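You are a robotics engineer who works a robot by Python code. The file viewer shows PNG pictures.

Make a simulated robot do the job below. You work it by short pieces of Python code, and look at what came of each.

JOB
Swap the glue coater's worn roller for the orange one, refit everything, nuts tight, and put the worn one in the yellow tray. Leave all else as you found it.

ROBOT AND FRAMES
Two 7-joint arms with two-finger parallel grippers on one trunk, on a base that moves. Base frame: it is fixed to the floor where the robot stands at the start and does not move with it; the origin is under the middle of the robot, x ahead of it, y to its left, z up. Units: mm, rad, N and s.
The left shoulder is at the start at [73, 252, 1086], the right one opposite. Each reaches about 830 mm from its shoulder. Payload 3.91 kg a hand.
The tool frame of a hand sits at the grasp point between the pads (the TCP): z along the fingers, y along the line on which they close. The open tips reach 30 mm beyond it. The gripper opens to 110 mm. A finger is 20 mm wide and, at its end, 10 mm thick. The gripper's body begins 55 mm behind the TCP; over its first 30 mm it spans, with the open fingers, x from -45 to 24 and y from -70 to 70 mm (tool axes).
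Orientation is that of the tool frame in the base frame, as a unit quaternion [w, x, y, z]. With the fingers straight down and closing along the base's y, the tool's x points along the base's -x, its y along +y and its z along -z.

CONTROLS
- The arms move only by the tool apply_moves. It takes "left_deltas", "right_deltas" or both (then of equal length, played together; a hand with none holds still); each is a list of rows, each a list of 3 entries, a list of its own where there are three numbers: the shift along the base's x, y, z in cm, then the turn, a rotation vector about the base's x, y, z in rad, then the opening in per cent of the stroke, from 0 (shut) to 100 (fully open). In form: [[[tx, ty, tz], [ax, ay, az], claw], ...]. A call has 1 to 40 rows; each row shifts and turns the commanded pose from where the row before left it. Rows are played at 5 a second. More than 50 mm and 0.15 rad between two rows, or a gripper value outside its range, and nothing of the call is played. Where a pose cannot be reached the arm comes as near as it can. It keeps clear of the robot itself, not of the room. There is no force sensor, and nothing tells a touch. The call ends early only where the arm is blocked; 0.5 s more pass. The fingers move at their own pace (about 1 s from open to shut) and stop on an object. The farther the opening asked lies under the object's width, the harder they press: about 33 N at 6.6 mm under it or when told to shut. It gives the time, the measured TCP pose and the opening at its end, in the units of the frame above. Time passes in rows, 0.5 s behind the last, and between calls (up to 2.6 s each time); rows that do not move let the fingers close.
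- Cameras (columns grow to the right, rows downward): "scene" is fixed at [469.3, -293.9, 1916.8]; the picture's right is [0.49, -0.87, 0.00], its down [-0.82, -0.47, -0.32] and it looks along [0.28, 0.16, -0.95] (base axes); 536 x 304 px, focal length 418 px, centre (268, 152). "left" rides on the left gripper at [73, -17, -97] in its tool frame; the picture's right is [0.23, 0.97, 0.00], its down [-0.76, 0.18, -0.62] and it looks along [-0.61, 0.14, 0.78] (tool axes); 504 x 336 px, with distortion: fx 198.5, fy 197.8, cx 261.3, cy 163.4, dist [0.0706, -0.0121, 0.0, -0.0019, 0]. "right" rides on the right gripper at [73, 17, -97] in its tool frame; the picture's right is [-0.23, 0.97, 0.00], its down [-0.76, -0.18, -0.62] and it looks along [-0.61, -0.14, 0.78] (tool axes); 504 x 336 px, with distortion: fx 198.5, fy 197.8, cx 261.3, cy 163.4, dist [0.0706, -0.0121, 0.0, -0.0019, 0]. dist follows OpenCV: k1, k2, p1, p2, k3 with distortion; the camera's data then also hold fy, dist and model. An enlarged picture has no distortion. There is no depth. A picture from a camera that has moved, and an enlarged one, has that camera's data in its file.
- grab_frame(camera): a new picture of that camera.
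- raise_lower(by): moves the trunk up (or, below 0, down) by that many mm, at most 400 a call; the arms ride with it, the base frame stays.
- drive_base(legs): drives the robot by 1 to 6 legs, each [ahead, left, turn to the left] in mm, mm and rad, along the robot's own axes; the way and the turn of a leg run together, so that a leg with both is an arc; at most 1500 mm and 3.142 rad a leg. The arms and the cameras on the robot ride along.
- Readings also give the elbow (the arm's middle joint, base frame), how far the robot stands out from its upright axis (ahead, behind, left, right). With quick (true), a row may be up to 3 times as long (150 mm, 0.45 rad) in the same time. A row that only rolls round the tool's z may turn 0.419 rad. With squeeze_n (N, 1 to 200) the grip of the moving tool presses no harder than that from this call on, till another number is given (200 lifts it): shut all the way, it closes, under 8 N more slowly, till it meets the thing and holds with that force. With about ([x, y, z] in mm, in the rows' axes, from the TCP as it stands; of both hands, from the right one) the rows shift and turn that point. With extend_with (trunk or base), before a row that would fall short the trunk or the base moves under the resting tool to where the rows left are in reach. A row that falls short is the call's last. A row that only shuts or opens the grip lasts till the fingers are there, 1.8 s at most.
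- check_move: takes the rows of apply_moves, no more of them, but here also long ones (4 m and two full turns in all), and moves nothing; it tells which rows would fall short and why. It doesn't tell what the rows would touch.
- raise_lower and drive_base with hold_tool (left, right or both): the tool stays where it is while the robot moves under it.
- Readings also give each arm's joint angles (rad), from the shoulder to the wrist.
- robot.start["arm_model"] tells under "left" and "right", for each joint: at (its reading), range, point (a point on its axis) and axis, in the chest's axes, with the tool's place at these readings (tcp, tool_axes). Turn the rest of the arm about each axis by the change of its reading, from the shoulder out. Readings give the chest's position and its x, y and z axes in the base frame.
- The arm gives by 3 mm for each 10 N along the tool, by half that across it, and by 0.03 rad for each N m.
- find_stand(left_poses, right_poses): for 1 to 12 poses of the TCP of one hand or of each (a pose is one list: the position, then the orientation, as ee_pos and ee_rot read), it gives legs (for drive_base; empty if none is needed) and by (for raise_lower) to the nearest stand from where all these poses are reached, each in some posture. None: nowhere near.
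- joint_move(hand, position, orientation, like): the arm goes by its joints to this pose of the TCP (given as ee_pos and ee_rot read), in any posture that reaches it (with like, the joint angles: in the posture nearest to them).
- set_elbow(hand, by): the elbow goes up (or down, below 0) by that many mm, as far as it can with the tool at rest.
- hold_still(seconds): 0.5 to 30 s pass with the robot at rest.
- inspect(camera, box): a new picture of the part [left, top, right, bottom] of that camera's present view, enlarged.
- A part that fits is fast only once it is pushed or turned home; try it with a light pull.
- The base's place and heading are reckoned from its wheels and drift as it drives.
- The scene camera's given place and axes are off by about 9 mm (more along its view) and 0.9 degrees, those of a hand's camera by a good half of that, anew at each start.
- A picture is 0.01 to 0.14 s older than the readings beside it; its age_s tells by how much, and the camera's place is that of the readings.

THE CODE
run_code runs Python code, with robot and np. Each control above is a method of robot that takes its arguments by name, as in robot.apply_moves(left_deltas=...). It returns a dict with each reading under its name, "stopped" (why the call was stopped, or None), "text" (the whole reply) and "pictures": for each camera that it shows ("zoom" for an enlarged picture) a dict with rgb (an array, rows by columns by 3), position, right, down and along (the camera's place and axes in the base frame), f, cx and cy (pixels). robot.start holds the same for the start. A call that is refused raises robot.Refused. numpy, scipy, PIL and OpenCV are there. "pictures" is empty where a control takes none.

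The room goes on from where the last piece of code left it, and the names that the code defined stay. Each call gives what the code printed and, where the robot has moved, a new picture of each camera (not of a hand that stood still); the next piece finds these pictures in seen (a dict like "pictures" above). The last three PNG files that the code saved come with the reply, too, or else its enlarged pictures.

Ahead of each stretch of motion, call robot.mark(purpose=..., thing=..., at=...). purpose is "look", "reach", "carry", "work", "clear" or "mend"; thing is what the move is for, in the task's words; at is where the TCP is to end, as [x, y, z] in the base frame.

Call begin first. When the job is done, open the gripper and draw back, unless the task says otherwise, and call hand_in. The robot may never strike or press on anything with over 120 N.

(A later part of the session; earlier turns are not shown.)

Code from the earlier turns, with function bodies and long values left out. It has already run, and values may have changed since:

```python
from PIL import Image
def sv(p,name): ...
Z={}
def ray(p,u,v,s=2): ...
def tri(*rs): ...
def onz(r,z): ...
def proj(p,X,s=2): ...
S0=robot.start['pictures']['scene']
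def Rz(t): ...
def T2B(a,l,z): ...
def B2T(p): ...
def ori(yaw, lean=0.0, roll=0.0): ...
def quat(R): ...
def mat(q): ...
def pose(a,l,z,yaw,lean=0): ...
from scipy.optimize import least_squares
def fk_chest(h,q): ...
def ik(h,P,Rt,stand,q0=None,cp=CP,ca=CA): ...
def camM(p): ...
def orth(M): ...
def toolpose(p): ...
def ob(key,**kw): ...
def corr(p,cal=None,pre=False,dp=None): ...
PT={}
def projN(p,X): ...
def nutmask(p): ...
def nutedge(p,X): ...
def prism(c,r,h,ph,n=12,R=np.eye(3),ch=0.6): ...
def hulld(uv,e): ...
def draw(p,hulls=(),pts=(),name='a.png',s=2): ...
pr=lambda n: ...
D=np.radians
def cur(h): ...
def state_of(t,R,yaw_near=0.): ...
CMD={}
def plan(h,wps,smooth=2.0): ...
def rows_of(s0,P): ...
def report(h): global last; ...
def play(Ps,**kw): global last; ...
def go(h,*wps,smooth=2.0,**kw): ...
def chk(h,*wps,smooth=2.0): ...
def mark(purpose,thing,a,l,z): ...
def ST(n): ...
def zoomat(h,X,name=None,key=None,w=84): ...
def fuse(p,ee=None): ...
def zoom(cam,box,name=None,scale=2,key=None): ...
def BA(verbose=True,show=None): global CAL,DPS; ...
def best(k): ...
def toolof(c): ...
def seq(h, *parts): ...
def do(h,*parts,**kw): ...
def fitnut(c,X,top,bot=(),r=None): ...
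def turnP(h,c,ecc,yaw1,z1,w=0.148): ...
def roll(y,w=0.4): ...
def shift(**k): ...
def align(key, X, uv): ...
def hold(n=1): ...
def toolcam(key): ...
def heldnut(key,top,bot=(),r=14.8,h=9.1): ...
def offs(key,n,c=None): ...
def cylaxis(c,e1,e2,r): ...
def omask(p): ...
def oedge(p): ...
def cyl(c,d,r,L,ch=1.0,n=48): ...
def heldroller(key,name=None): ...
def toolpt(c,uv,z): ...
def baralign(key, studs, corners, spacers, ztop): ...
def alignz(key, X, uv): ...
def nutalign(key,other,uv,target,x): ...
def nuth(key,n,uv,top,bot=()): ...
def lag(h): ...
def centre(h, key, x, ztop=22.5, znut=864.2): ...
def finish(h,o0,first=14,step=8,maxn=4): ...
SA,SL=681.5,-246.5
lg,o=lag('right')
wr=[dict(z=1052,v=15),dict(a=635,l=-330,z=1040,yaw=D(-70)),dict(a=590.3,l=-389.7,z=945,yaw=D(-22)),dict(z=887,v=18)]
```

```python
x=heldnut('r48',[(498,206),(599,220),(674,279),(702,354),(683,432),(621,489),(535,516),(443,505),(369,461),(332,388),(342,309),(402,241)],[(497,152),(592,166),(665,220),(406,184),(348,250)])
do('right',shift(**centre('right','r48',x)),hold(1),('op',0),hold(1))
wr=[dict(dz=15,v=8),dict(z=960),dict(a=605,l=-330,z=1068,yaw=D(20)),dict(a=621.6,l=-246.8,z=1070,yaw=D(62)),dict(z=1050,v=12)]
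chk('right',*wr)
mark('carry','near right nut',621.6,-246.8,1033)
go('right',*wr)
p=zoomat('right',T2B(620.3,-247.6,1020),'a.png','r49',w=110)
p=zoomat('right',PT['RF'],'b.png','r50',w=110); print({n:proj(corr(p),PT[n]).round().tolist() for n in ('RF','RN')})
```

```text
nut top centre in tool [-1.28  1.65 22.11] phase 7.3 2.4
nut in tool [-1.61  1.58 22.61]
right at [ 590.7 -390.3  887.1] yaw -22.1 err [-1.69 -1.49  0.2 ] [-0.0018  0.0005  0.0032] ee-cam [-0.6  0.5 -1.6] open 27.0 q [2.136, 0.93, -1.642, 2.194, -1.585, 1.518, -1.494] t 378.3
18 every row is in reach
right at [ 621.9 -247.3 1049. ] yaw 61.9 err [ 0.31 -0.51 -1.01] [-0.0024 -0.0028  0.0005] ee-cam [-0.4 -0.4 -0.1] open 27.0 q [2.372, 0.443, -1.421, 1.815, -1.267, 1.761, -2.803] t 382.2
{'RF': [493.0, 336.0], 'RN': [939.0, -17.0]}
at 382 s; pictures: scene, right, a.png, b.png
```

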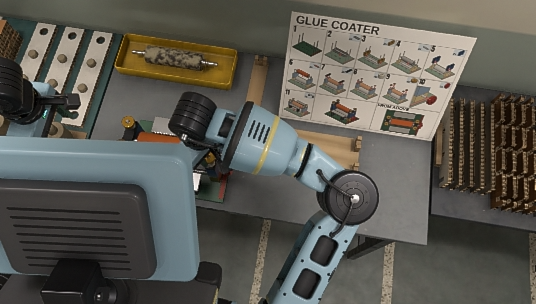

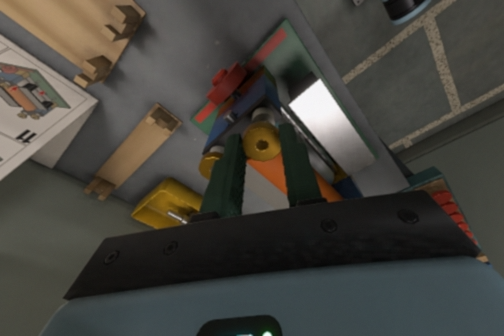

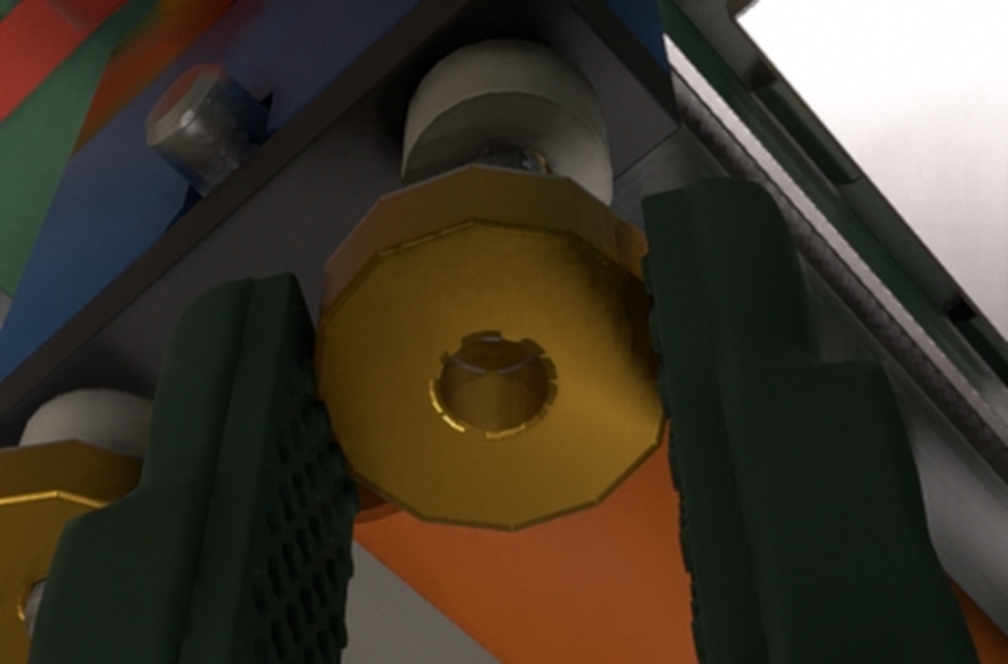

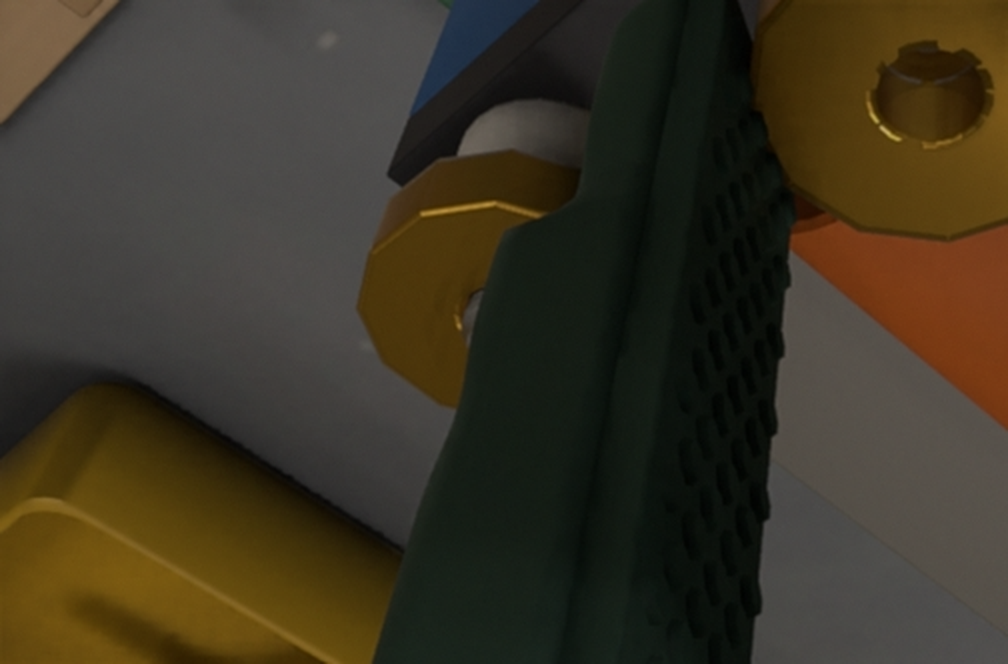

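```python
x=heldnut('r49',[(473,218),(573,234),(660,444),(599,502),(511,530),(421,518),(321,326),(379,252)],[(474,163),(569,178),(381,197),(326,260)])
c=corr(Z['r50']); pts=np.array([onz(ray(c,*uv),PT['RF'][2]-4.05) for uv in [(420,211),(497,202),(373,250),(357,308),(383,366),(437,403)]])
s=least_squares(lambda q: np.linalg.norm(pts[:,:2]-q,axis=1)-14.8,PT['RF'][:2]); e1=B2T(np.r_[PT['RF'][:2]-s.x,0]); print('pose correction from nut',e1.round(2),s.fun.round(2))
ca=alignz('r44',PT['RN'],(497,353)); corner=onz(ray(ca,628,221),980.2); print(B2T(corner))
e2=B2T(corner-onz(ray(corr(Z['r49']),680,125),980.2)); print('pose correction from bar corner',e2.round(2))
t,R=toolof(corr(Z['r49'])); N=B2T(t+R@(x[:3]+[0,0,13]))+(e1+e2)/2; d=ST('RN')-N; print('nut bottom',N.round(2),'move',d.round(2))
```

```text
nut top centre in tool [-0.15  0.04 23.2 ] phase 7.1 5.7
pose correction from nut [-0.6  -0.77  0.  ] [ 0.12  0.02 -0.19 -0.03  0.21 -0.1 ]
[ 606.58402875 -236.52836208  980.2       ]
pose correction from bar corner [-0.34 -0.94  0.  ]
nut bottom [ 621.16 -248.17 1012.74] move [-0.89  0.57 -2.96]
at 382 s; pictures: none, as the robot has not moved
```

```python
zc=CMD['right'][2]+d[2]-13.0-1.6
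go('right',dict(da=d[0],dl=d[1],dz=-1.2,n=1),dict(dz=-0.8,n=1),dict(z=zc,v=3.5))
p=zoomat('right',PT['RN'],'a.png','r51',w=110); print(proj(corr(p),PT['RN']),CMD['right'][:3])
```

```text
right at [ 619.8 -246.7 1033.7] yaw 61.6 err [-0.87 -0.47  1.29] [-0.0062 -0.0015  0.0018] ee-cam [ 0.6 -0.5 -2. ] open 27.0 q [2.353, 0.45, -1.449, 1.843, -1.29, 1.726, -2.794] t 384.2
[503.84377818 334.87598286] [ 620.70584351 -246.22723989 1032.44085824]
at 384 s; pictures: scene, right, a.png
```

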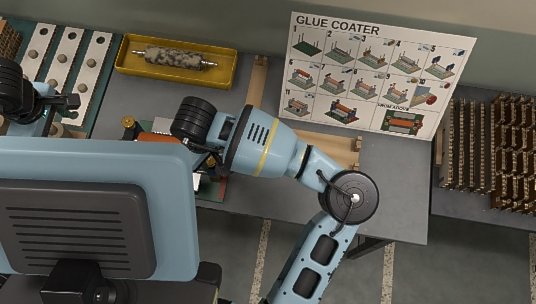

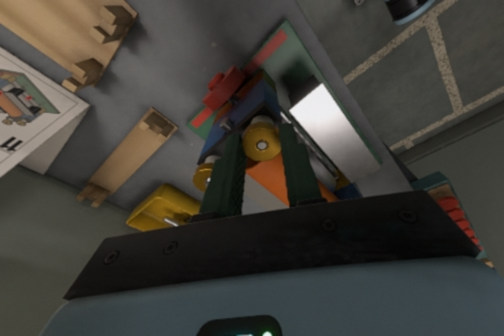

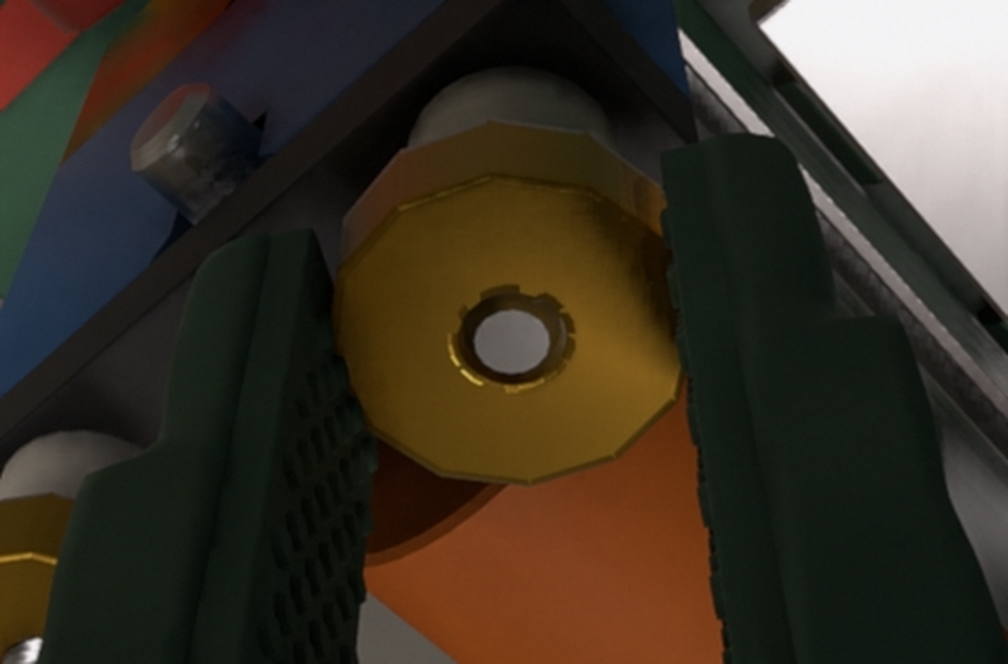

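```python
SA,SL=621.1,-246.6
mark('work','near right nut',SA,SL,1029)
do('right',shift(a=SA,l=SL,dz=-1.2),roll(-253,0.33))
p=zoomat('right',PT['RN'],'a.png','r52',w=110)
```

```text
right at [ 621.5 -246.5 1032.7] yaw -253.4 err [0.45 0.1  1.48] [-0.0078 -0.0011  0.0002] ee-cam [-0.3 -2.2 -1.5] open 27.0 q [2.714, 0.417, -1.881, 1.841, -1.044, 1.403, 2.567] t 388.4
at 388 s; pictures: scene, right, a.png
```

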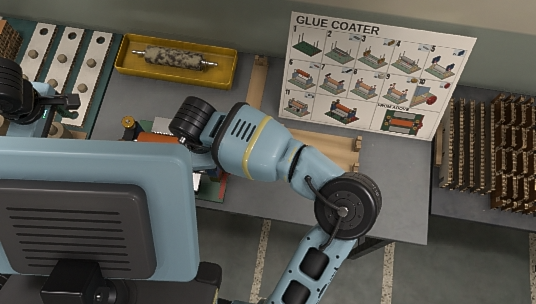

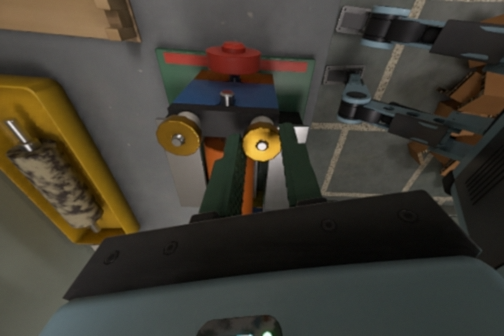

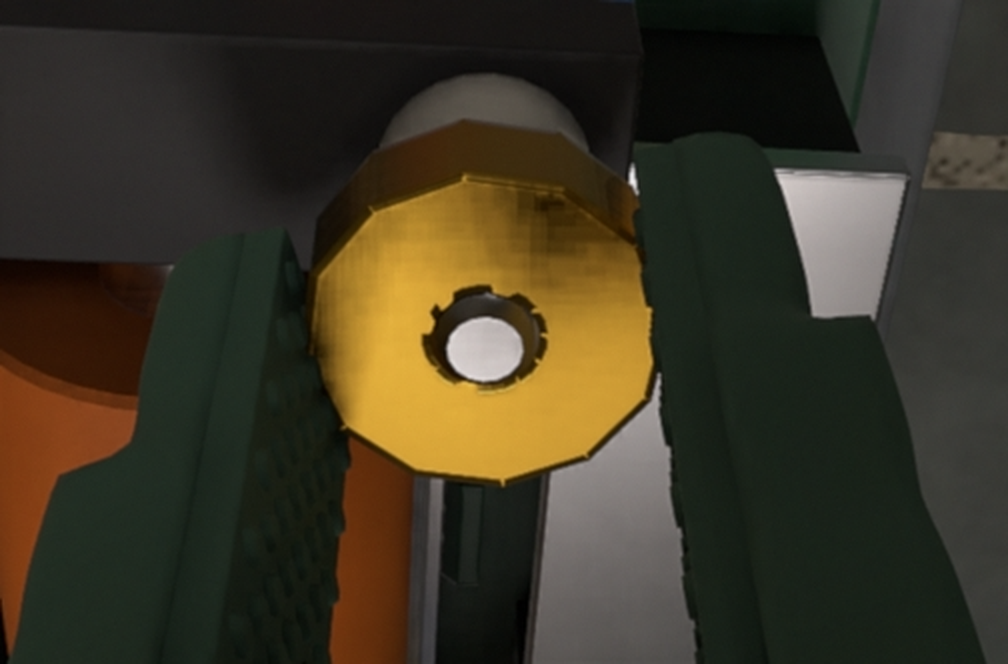

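```python
do('right',('op',39),shift(z=1031.3),roll(62),hold(1),('op',0),shift(dz=-0.8),roll(-253,0.33))
do('right',('op',39),shift(z=1030.2),roll(62),hold(1),('op',0),shift(dz=-0.8),roll(-253,0.33))
do('right',('op',39),shift(z=1029.3),roll(62),hold(1),('op',0),shift(dz=-0.4),[dict(yaw=D(-75),w=0.3,sm=1.0),dict(yaw=D(-116),w=0.09)],hold(1))
lg,o=lag('right'); print('total',945+62+116,'lag',lg,o)
zoomat('right',PT['RN'],'a.png','r53',w=110);
```

```text
right at [ 619.  -247.1 1029.4] yaw -253.4 err [-2.15 -0.48 -1.08] [-0.0073  0.0004  0.0017] ee-cam [ 2.2 -1.7 -0.3] open 27.0 q [2.702, 0.422, -1.869, 1.848, -1.059, 1.405, 2.578] t 397.0
right at [ 621.1 -247.8 1029.9] yaw -253.4 err [ 0.05 -1.23  0.51] [-0.0068  0.0039 -0.0023] ee-cam [-1.  -1.5 -1.7] open 27.0 q [2.731, 0.412, -1.911, 1.852, -1.038, 1.375, 2.564] t 405.6
right at [ 620.  -247.7 1027.4] yaw -114.9 err [-1.05 -1.09 -1.54] [ 0.0186 -0.0009 -0.0021] ee-cam [-0.2  0.6  0.3] open 27.3 q [2.545, 0.45, -1.679, 1.85, -1.173, 1.55, 0.234] t 414.9
total 1123 lag 0.01849962846140496 27.3
at 415 s; pictures: scene, right, a.png
```

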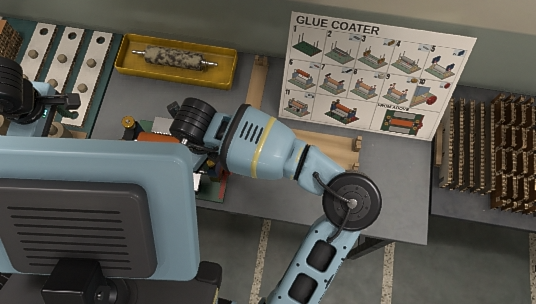

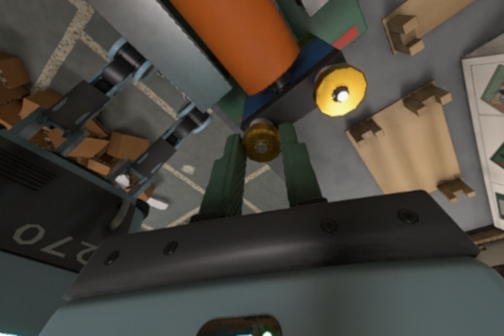

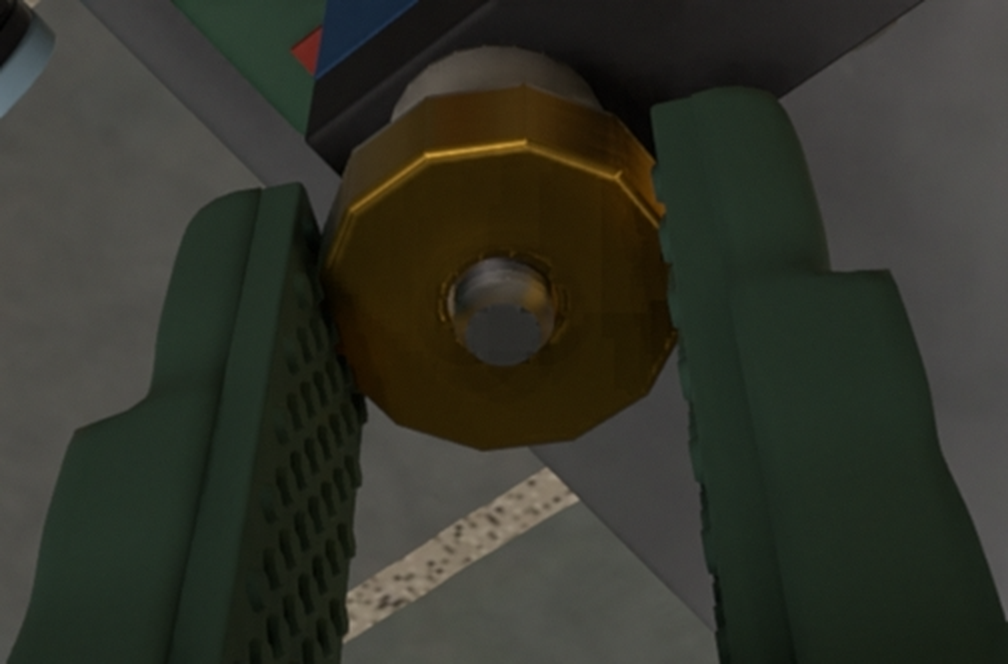

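```python
finish('right',27.0,first=5,step=5,maxn=2)
zoomat('right',PT['RN'],'a.png','r54',w=110)
mark('clear','near right nut',570,-400,1130)
do('right',('op',40),[dict(z=1058,v=15),dict(a=570,l=-400,z=1130,op=100)])
zoom('scene',[105,105,250,200],'b.png')
zoom('scene',[100,20,380,190],'c.png');
```

```text
right at [ 620.2 -246.5 1029.4] yaw -120.4 err [-0.91  0.14  0.49] [ 0.0111  0.0029 -0.0025] ee-cam [-0.3 -2.1 -1.5] open 27.8 q [2.552, 0.45, -1.688, 1.852, -1.171, 1.543, 0.325] t 415.5
lag 0.0123 27.8
right at [ 569.3 -400.6 1128.2] yaw -121.0 err [-0.75 -0.56 -1.83] [ 0.0008 -0.0003  0.0027] ee-cam [ 0.5 -0.1 -0.2] open 99.7 q [2.738, 0.887, -1.583, 1.995, -0.995, 1.827, 0.148] t 418.7
at 419 s; pictures: scene, right, a.png, b.png, c.png
```

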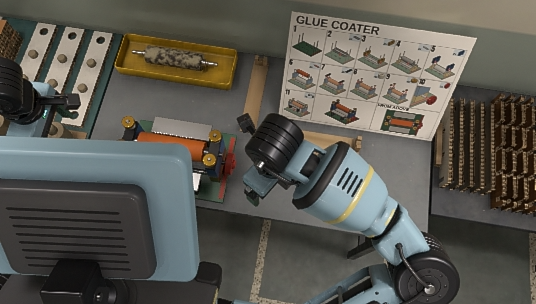

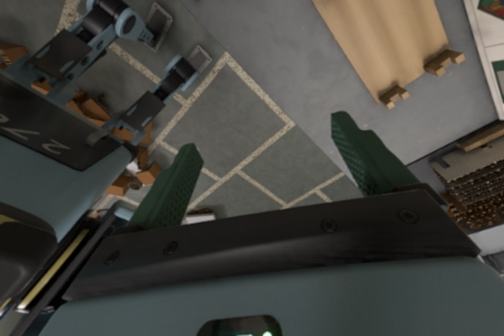

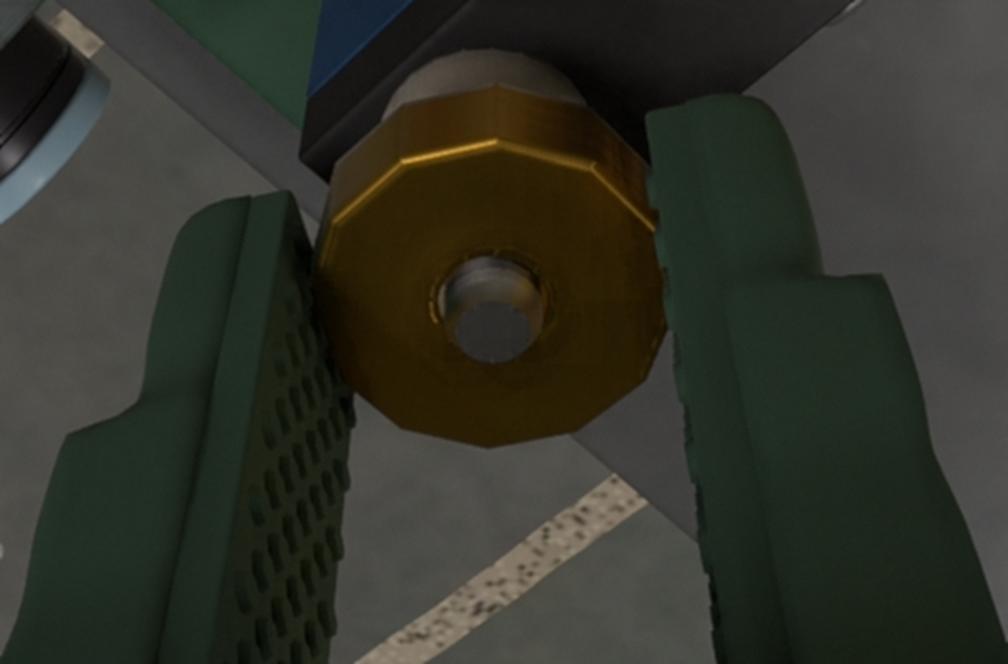

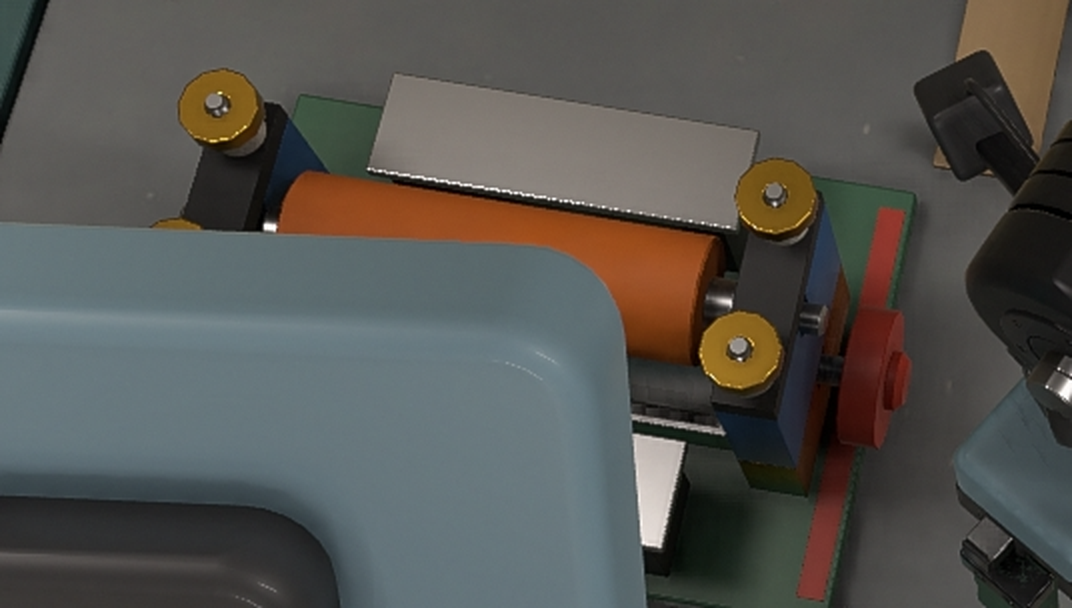

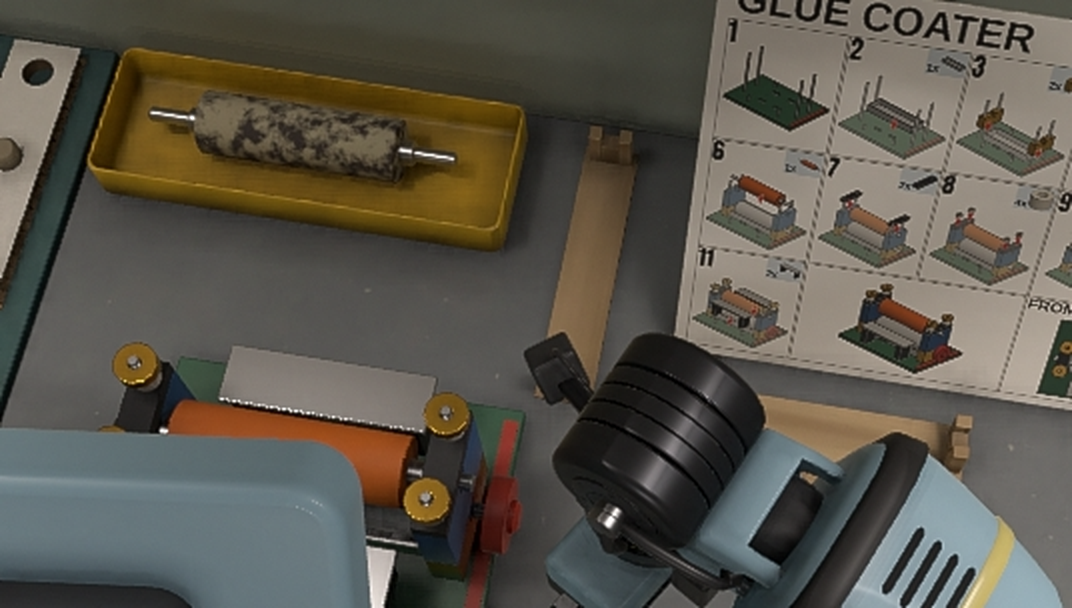

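```python
nuth('r53','RN',(503,335),[(526,139),(620,173),(675,335),(647,397),(576,440),(485,452),(398,428),(350,207),(425,152)],[(526,86),(430,99),(356,150)])
nuth('r54','RN',(492,332),[(497,138),(593,164),(668,322),(645,381),(579,432),(489,449),(401,429),(332,218),(400,158)],[(498,85),(590,111),(404,106),(337,161)])
p=zoom('scene',[170,122,260,192]); Image.fromarray(np.hstack([Z['s2']['rgb'],p['rgb']])).save('a.png')
p=zoom('scene',[100,110,190,180]); Image.fromarray(np.hstack([Z['s1']['rgb'],p['rgb']])).save('b.png')
p=robot.grab_frame(camera='scene')['pictures']['scene']; Image.fromarray(np.hstack([S0['rgb'],p['rgb']])).save('c.png')
```

```text
r53 stud in tool [-0.28  0.04 17.53] dz,r,h [-3.95 14.73  9.14] phase 14.6 10.8
r54 stud in tool [-0.24 -0.14 18.61] dz,r,h [-3.95 14.86  9.17] phase 14.3 12.7
at 419 s; pictures: a.png, b.png, c.png
```

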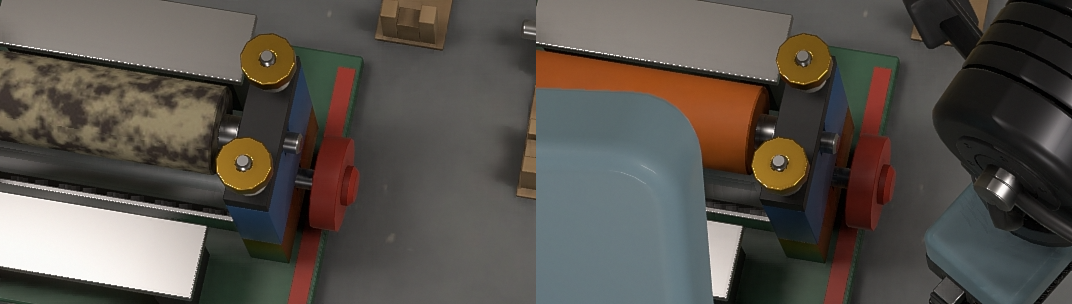

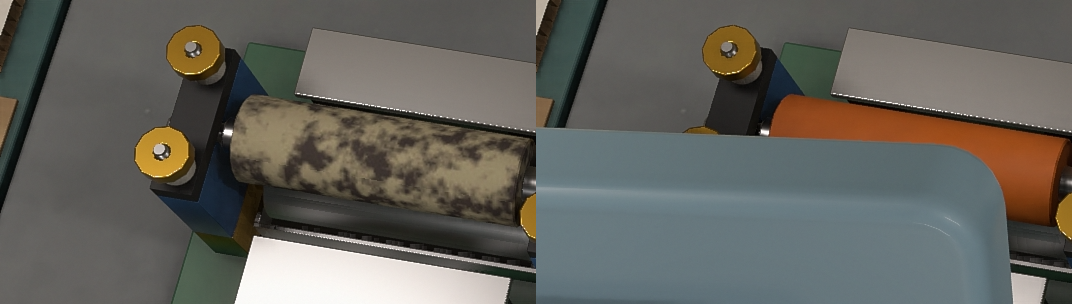

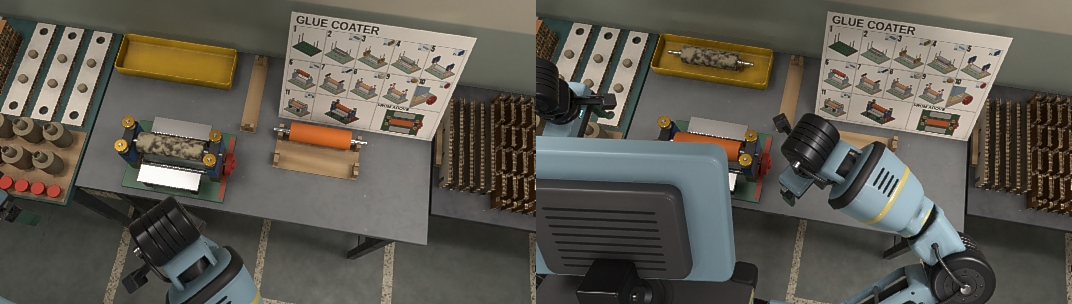

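Request:
hand_in()

```text
Handed in.
```

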